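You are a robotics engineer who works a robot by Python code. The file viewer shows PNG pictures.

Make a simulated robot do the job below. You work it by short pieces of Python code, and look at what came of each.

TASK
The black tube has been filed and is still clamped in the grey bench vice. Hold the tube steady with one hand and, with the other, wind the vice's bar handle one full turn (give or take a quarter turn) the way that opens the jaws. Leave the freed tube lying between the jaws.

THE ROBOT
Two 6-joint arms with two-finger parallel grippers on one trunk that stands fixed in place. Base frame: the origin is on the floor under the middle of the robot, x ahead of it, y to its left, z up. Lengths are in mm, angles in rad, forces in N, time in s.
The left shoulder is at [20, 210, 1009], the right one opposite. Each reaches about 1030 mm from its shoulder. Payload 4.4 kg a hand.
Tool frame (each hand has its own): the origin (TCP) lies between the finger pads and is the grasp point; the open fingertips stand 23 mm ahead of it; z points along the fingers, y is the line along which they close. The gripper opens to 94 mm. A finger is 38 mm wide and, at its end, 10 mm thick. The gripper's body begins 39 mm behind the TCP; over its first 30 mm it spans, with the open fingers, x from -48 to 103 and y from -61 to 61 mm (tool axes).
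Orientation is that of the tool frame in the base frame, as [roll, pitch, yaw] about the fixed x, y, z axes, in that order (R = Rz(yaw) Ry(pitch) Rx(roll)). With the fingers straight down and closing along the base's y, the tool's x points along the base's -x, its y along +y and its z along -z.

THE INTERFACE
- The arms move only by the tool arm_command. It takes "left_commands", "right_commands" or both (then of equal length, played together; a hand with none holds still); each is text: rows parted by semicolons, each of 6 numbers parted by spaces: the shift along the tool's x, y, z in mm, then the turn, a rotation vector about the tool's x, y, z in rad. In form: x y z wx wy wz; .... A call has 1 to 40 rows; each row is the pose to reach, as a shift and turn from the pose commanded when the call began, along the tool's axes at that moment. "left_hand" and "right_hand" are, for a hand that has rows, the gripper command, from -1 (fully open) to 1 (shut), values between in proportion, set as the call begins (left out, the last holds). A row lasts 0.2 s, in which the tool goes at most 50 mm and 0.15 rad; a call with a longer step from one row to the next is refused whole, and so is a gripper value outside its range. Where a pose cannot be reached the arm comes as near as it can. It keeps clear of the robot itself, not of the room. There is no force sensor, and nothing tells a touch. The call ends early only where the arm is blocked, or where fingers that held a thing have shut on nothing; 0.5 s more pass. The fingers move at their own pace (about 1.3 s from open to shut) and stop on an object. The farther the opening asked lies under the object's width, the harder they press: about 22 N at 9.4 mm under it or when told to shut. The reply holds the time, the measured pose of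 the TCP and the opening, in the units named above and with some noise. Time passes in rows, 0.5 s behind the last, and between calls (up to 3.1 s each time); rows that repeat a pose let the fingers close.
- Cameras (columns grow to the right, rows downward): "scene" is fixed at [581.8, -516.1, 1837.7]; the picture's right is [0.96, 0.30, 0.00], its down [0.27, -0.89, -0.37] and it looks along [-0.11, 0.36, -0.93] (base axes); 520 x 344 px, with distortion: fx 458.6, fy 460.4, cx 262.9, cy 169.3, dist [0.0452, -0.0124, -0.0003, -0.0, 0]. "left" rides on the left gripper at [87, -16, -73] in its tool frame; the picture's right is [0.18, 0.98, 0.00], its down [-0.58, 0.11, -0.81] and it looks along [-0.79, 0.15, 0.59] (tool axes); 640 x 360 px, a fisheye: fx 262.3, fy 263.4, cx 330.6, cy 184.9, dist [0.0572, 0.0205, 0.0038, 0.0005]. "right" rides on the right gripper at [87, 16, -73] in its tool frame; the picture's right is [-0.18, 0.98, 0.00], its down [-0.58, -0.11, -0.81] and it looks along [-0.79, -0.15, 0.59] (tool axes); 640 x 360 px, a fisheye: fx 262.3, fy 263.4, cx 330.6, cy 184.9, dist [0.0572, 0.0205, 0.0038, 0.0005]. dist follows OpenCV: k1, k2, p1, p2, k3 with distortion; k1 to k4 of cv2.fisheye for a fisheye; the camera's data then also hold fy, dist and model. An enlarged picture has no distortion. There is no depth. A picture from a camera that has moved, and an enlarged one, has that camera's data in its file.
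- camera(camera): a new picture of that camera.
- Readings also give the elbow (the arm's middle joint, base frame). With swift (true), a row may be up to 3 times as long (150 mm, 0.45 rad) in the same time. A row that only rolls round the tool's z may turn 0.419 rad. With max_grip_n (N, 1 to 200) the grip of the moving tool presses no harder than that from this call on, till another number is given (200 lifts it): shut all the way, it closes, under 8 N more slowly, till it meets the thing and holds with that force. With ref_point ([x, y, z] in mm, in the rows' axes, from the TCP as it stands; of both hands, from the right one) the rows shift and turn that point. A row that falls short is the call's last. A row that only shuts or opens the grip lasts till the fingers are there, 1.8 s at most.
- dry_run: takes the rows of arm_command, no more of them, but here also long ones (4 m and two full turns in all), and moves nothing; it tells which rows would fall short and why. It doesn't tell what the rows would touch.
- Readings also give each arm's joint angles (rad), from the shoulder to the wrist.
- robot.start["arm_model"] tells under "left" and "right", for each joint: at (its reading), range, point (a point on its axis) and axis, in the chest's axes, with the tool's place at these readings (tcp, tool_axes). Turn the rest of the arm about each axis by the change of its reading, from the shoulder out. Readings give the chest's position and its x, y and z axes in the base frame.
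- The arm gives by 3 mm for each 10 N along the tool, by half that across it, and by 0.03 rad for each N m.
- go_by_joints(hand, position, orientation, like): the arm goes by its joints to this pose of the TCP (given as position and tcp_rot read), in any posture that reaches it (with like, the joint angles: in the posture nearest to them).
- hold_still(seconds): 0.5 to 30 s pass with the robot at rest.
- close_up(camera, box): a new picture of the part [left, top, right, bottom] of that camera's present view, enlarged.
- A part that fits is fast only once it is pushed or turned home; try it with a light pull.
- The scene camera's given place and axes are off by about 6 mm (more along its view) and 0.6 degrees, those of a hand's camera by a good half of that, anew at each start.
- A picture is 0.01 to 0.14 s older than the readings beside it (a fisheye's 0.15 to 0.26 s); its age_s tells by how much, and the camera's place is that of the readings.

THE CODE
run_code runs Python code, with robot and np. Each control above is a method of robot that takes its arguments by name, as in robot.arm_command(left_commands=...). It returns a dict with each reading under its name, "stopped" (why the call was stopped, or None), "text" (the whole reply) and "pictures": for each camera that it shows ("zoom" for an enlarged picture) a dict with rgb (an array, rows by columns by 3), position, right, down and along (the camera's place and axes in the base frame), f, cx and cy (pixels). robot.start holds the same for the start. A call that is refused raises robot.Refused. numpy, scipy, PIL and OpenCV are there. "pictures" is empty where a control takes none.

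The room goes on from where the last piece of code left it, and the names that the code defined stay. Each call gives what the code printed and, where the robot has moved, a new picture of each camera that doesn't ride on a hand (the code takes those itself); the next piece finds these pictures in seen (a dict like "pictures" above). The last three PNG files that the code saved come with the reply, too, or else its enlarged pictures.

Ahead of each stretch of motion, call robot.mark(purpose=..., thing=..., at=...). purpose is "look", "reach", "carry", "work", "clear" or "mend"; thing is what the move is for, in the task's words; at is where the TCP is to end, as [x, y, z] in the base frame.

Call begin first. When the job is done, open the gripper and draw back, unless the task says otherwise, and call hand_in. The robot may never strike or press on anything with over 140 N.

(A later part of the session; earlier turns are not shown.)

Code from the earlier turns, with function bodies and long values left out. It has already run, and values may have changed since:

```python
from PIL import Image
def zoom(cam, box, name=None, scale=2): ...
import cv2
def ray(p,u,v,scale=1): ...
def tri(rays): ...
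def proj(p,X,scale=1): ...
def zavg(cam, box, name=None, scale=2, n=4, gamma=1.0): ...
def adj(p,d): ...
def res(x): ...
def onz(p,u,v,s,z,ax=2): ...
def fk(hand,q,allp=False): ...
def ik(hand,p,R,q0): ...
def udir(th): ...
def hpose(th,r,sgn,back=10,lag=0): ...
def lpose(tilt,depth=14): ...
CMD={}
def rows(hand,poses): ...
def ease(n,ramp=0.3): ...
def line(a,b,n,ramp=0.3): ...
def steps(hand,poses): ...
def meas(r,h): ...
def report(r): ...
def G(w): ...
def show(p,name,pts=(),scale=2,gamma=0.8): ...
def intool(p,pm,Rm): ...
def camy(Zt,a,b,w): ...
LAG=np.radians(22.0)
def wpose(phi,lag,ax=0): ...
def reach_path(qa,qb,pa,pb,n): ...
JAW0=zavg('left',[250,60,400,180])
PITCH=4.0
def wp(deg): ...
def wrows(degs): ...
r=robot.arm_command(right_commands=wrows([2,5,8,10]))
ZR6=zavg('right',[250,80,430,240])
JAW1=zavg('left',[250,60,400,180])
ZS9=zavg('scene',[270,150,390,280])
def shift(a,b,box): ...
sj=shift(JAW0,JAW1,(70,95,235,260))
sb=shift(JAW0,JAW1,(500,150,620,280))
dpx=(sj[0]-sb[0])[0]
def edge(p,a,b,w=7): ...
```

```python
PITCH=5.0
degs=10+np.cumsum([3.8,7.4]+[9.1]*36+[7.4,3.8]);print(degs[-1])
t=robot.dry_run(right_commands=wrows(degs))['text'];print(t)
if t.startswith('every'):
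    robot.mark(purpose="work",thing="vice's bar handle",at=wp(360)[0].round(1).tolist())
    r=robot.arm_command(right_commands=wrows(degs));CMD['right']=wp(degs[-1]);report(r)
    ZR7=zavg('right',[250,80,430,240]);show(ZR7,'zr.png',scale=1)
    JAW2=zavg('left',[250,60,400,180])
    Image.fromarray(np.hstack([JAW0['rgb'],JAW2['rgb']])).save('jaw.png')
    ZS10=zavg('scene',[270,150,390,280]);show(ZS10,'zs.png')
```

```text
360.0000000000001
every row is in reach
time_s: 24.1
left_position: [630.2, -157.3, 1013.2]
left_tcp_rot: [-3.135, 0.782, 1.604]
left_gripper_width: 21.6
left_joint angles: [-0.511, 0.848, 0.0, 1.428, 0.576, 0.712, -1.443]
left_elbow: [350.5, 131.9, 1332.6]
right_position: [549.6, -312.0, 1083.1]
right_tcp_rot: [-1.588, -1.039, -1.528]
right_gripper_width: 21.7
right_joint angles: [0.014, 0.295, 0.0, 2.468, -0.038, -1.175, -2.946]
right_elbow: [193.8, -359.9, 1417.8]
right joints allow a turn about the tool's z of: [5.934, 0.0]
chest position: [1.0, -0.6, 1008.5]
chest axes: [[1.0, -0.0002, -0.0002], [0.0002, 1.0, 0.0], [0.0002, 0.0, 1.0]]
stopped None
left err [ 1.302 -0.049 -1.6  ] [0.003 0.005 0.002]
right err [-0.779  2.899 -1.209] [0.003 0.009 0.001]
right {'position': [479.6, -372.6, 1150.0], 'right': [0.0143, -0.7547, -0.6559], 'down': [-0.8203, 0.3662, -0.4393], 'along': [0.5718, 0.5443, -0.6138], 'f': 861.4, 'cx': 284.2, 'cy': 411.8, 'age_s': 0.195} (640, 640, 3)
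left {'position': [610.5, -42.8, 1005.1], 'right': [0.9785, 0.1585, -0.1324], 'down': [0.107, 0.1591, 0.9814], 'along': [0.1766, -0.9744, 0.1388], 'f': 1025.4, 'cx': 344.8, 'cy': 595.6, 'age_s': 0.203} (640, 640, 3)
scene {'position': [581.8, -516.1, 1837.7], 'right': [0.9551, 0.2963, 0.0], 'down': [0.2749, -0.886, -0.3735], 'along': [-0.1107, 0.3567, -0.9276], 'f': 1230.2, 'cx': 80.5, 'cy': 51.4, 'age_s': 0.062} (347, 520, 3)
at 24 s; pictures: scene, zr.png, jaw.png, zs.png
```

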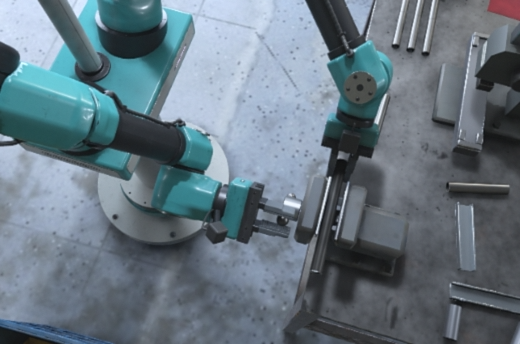

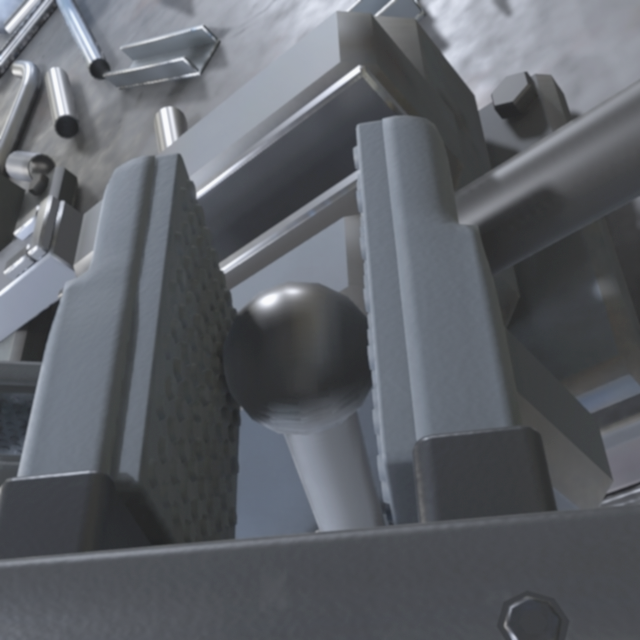

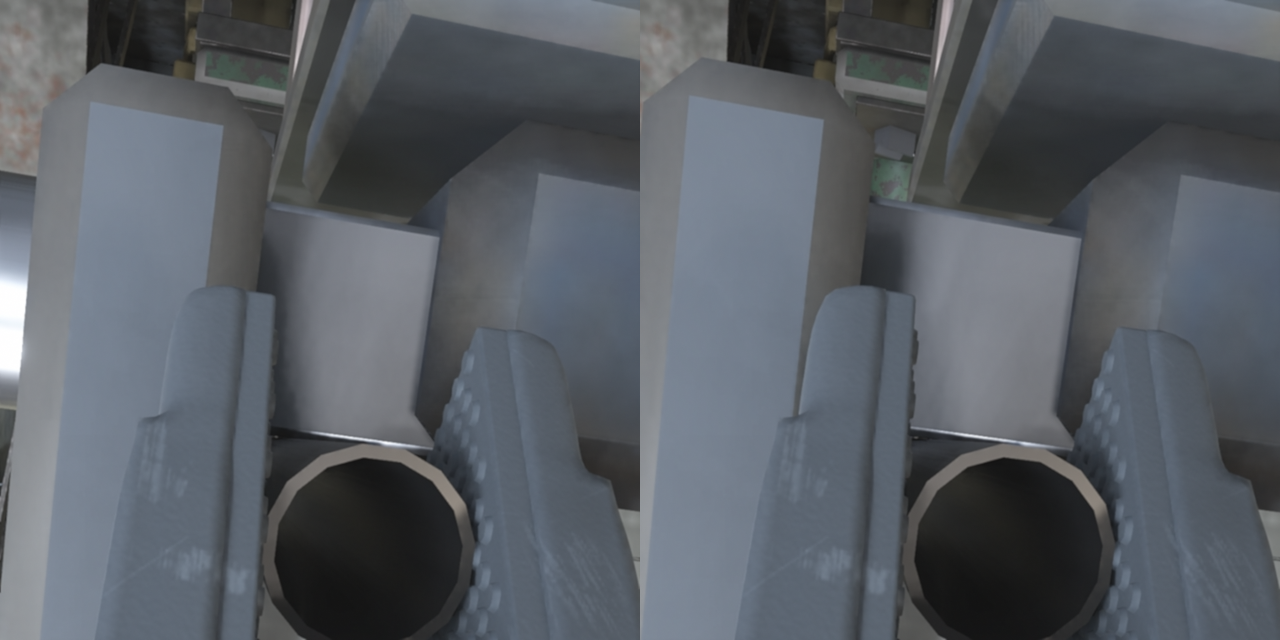

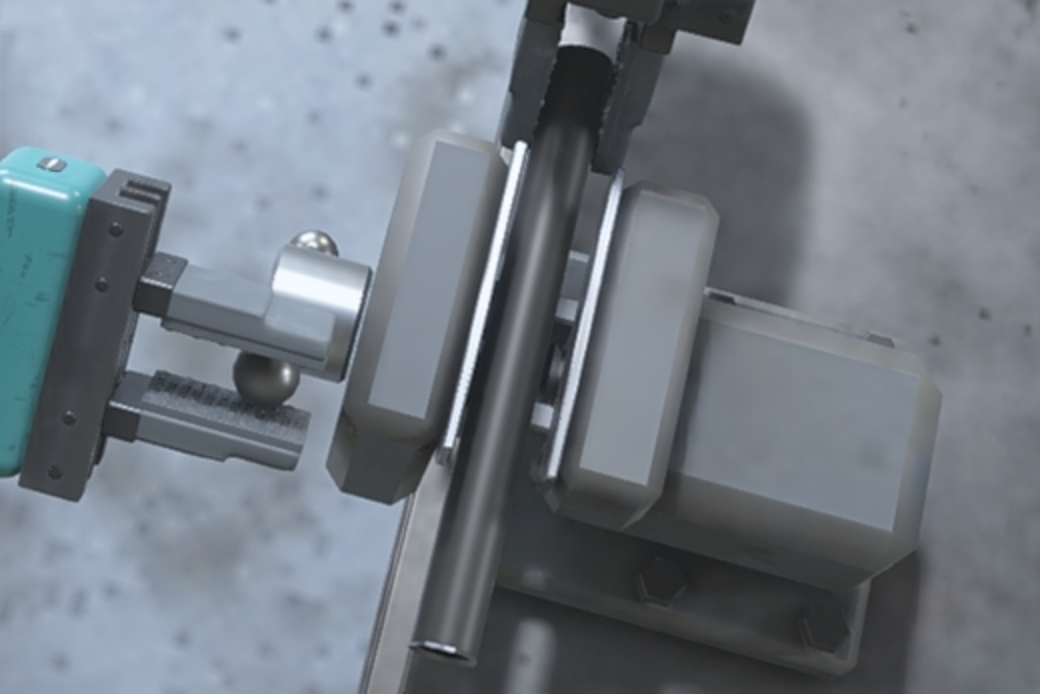

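```python
pl,Rl_=CMD['left'];pr,Rr_=CMD['right']
endL=(pl-150*Rl_[:,2],Rl_)
endR=(pr+np.array([-55,-45,105.]),Rr_)
print(ik('right',*endR,r['right_joint angles']),ik('left',*endL,r['left_joint angles']))
robot.mark(purpose="clear",thing="black tube and vice's bar handle",at=endL[0].round(1).tolist())
r=robot.arm_command(left_commands='0 0 0 0 0 0',right_commands='0 0 0 0 0 0',left_hand=G(60),right_hand=G(60));report(r)
ZL9=zavg('left',[190,60,450,280]);show(ZL9,'zl.png')
ZS11=zavg('scene',[270,150,390,280]);show(ZS11,'zs.png')
print(robot.dry_run(left_commands=rows('left',line(CMD['left'],endL,8)),right_commands=rows('right',line(CMD['right'],endR,8)))['text'])
```

```text
(array([ 0.045, -0.042,  0.   ,  2.461, -0.095, -0.841, -2.9  ]), np.float64(3.308187988065937e-15)) (array([-0.431,  0.632,  0.   ,  1.457,  0.497,  0.906, -1.398]), np.float64(1.3027729021984999e-15))
time_s: 25.0
left_position: [628.1, -156.1, 1013.9]
left_tcp_rot: [-3.138, 0.786, 1.602]
left_gripper_width: 59.7
left_joint angles: [-0.51, 0.848, 0.0, 1.429, 0.583, 0.71, -1.454]
left_elbow: [352.6, 130.7, 1334.1]
right_position: [550.1, -314.4, 1083.4]
right_tcp_rot: [-1.573, -1.038, -1.54]
right_gripper_width: 60.0
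right_joint angles: [0.019, 0.295, 0.0, 2.463, -0.049, -1.176, -2.941]
right_elbow: [196.4, -361.8, 1418.4]
left joints allow a turn about the tool's z of: [1.571, -4.363]
right joints allow a turn about the tool's z of: [5.934, 0.0]
chest position: [0.9, -0.6, 1008.5]
chest axes: [[1.0, 0.0, 0.0], [0.0, 1.0, 0.0], [0.0, 0.0, 1.0]]
stopped None
left err [-0.798  1.151 -0.9  ] [-0.001  0.003  0.002]
right err [-0.279  0.499 -0.909] [0.004 0.001 0.002]
left {'position': [610.7, -42.6, 1002.9], 'right': [0.9783, 0.1592, -0.1327], 'down': [0.1062, 0.1645, 0.9806], 'along': [0.178, -0.9734, 0.144], 'f': 562.7, 'cx': 349.8, 'cy': 360.0, 'age_s': 0.222} (640, 640, 3)
scene {'position': [581.8, -516.1, 1837.7], 'right': [0.9551, 0.2963, 0.0], 'down': [0.2749, -0.886, -0.3735], 'along': [-0.1107, 0.3567, -0.9276], 'f': 1230.2, 'cx': 80.5, 'cy': 51.4, 'age_s': 0.081} (347, 520, 3)
every row is in reach
at 25 s; pictures: scene, zl.png, zs.png
```

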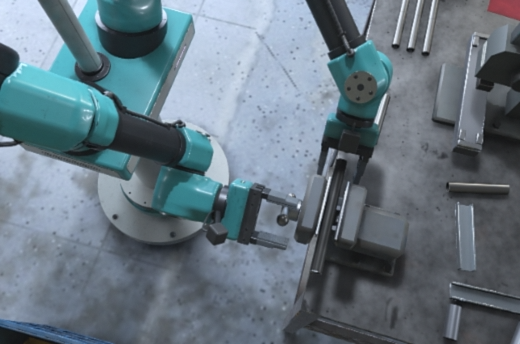

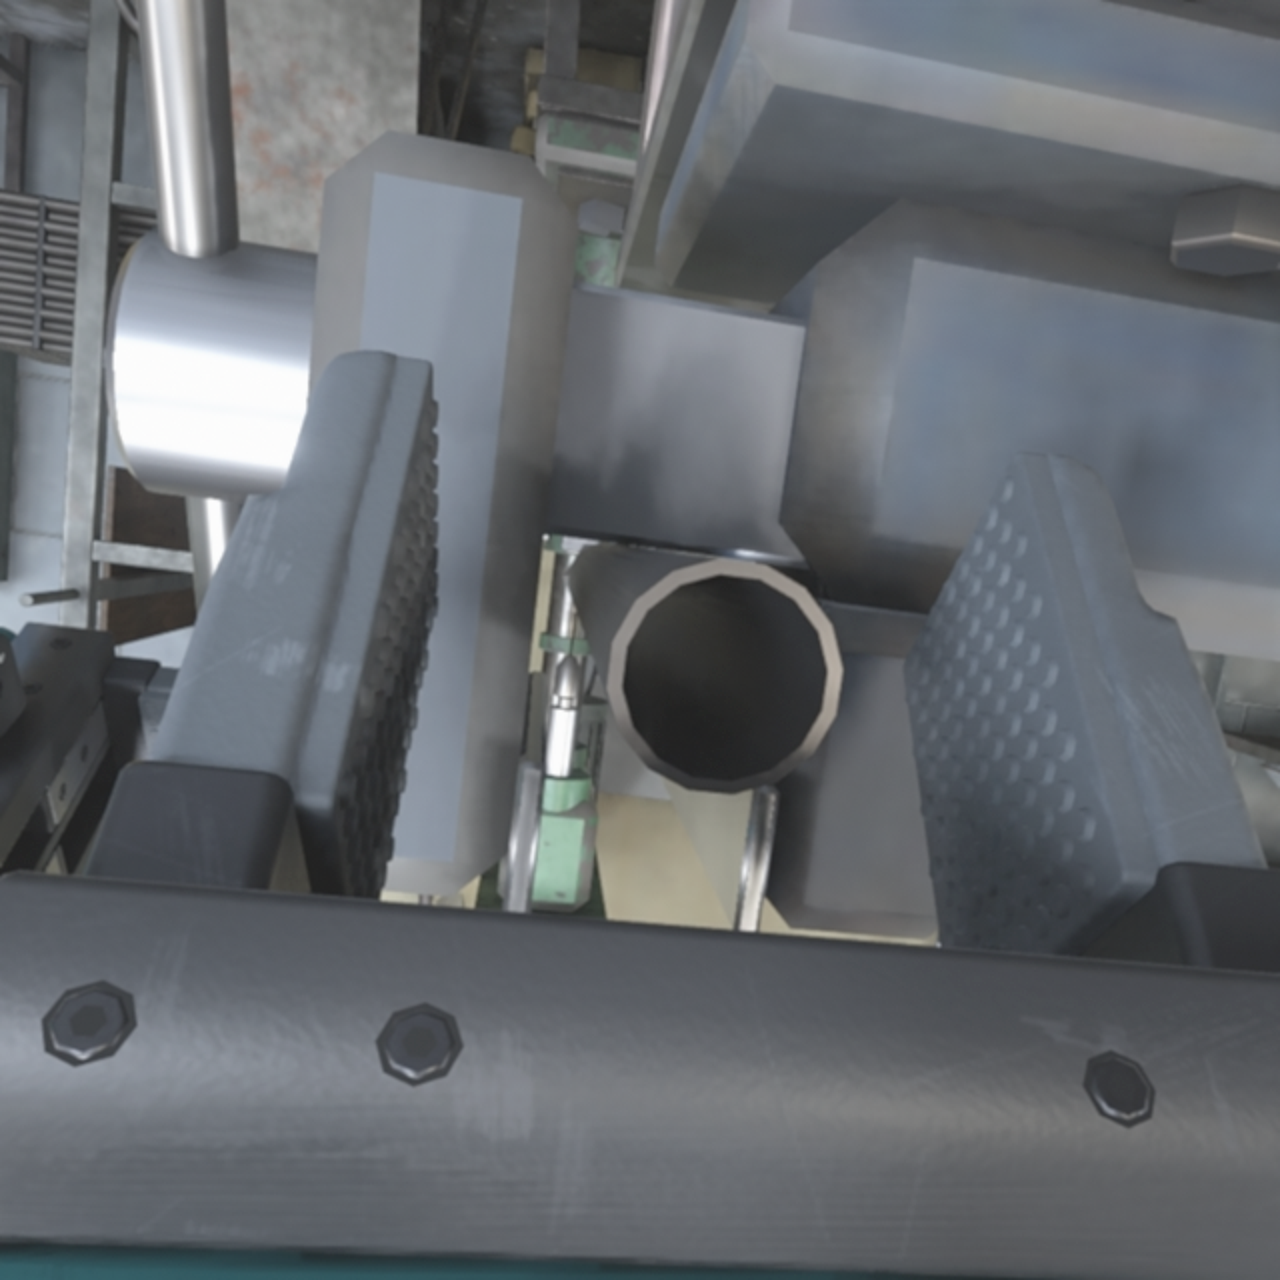

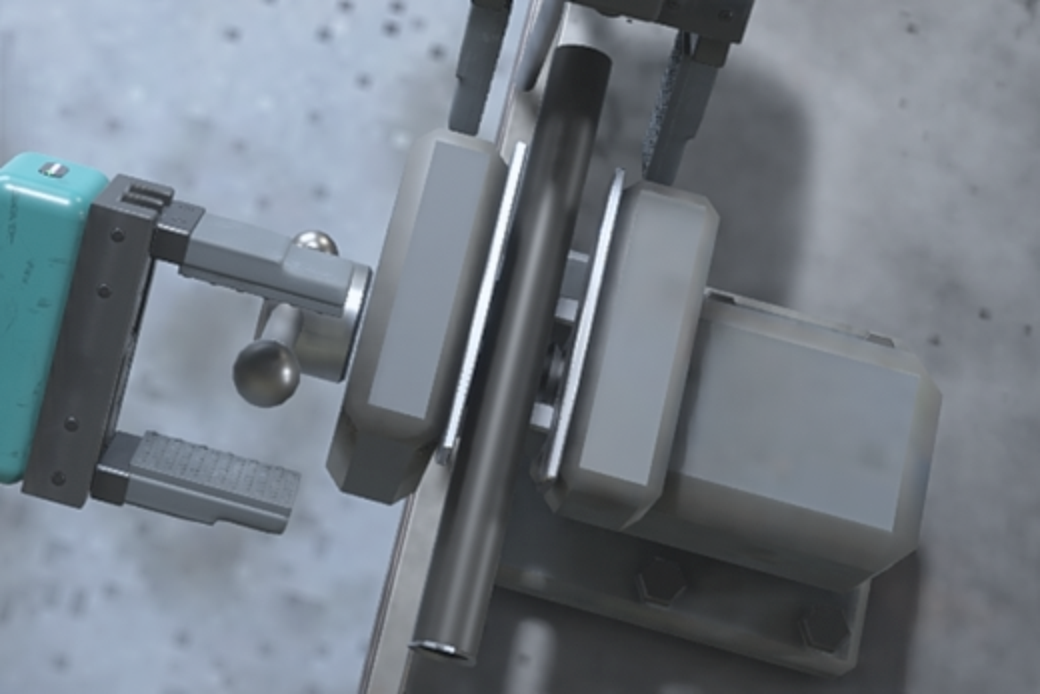

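```python
endR=(pr+np.array([-65,-55,110.]),Rr_)
lc=rows('left',line(CMD['left'],endL,8));rc=rows('right',line(CMD['right'],endR,8))
t=robot.dry_run(left_commands=lc,right_commands=rc)['text'];print(t)
if t.startswith('every'):
    robot.mark(purpose="clear",thing="black tube and vice's bar handle",at=endL[0].round(1).tolist())
    r=robot.arm_command(left_commands=lc,right_commands=rc,left_hand=-1,right_hand=-1);CMD['left']=endL;CMD['right']=endR;report(r)
    ZS12=zavg('scene',[270,150,390,280]);show(ZS12,'zs.png')
    ZL10=zavg('left',[220,0,420,130]);show(ZL10,'zl.png',scale=1)
    ZR10=zavg('right',[240,110,440,260]);show(ZR10,'zr.png',scale=1)
```

```text
every row is in reach
time_s: 27.1
left_position: [626.9, -50.9, 1120.6]
left_tcp_rot: [-3.138, 0.786, 1.602]
left_gripper_width: 93.5
left_joint angles: [-0.429, 0.632, 0.0, 1.456, 0.497, 0.906, -1.396]
left_elbow: [297.5, 209.8, 1384.7]
right_position: [484.5, -369.4, 1195.3]
right_tcp_rot: [-1.575, -1.038, -1.538]
right_gripper_width: 93.8
right_joint angles: [0.073, -0.075, 0.0, 2.471, -0.138, -0.819, -2.866]
right_elbow: [23.8, -372.2, 1450.2]
left joints allow a turn about the tool's z of: [1.571, -4.363]
right joints allow a turn about the tool's z of: [5.76, 0.0]
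chest position: [0.8, -0.6, 1008.5]
chest axes: [[1.0, 0.0, 0.0], [0.0, 1.0, 0.0], [0.0, 0.0, 1.0]]
stopped None
left err [ 0.866  0.324 -0.266] [-0.001  0.003  0.002]
right err [-0.879  0.499  0.991] [0.004 0.002 0.002]
scene {'position': [581.8, -516.1, 1837.7], 'right': [0.9551, 0.2963, 0.0], 'down': [0.2749, -0.886, -0.3735], 'along': [-0.1107, 0.3567, -0.9276], 'f': 1230.2, 'cx': 80.5, 'cy': 51.4, 'age_s': 0.069} (347, 520, 3)
left {'position': [606.7, 63.9, 1111.1], 'right': [0.9786, 0.1586, -0.1313], 'down': [0.1054, 0.1618, 0.9812], 'along': [0.1769, -0.974, 0.1415], 'f': 694.7, 'cx': 356.8, 'cy': 690.3, 'age_s': 0.21} (640, 640, 3)
right {'position': [415.4, -431.1, 1261.2], 'right': [0.0203, -0.7534, -0.6572], 'down': [-0.8171, 0.3663, -0.4452], 'along': [0.5762, 0.5461, -0.6082], 'f': 786.7, 'cx': 287.3, 'cy': 319.5, 'age_s': 0.202} (640, 640, 3)
at 27 s; pictures: scene, zs.png, zl.png, zr.png
```

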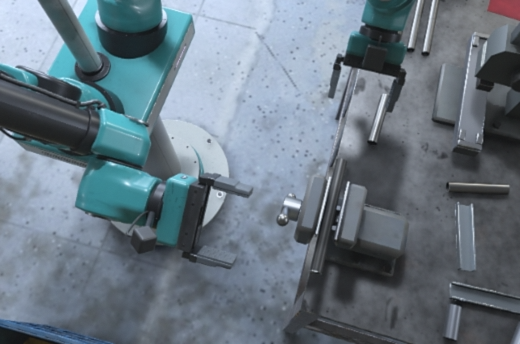

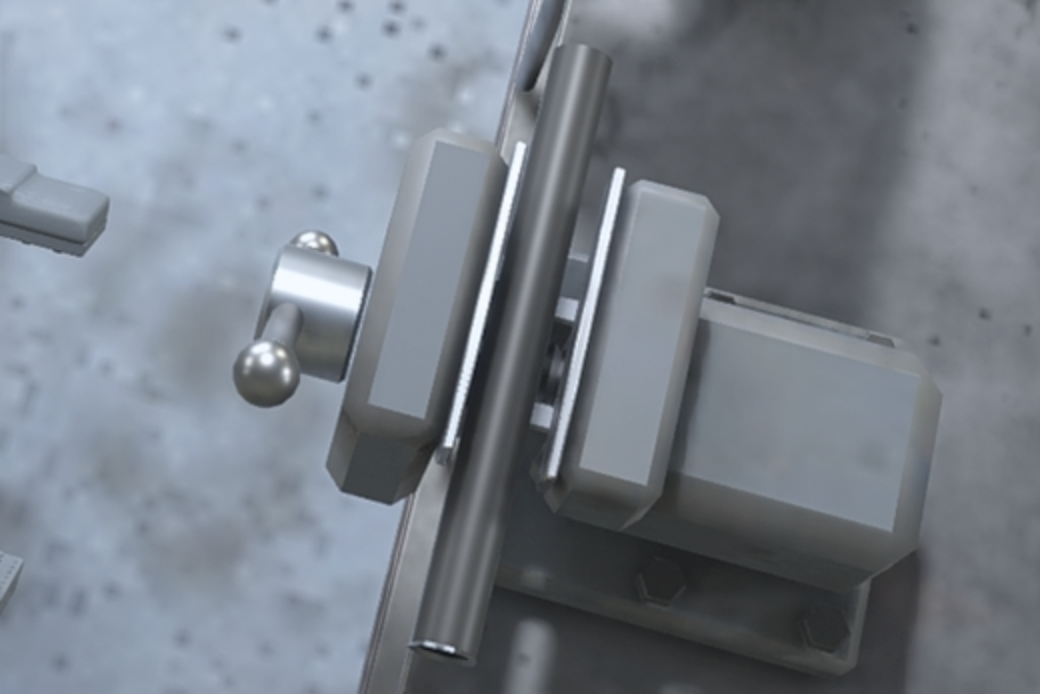

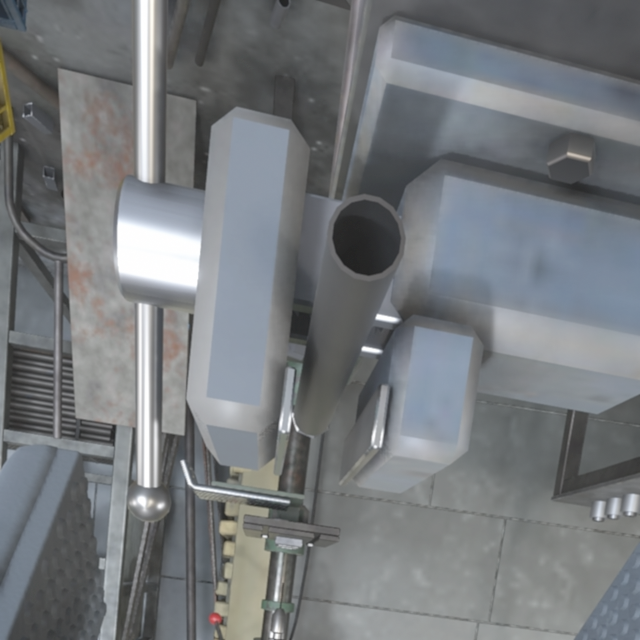

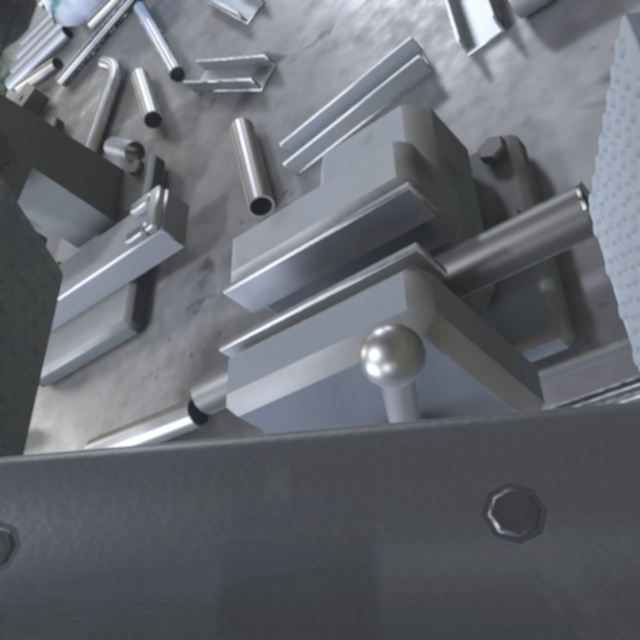

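Request:
hand_in()

```text
Handed in.
```

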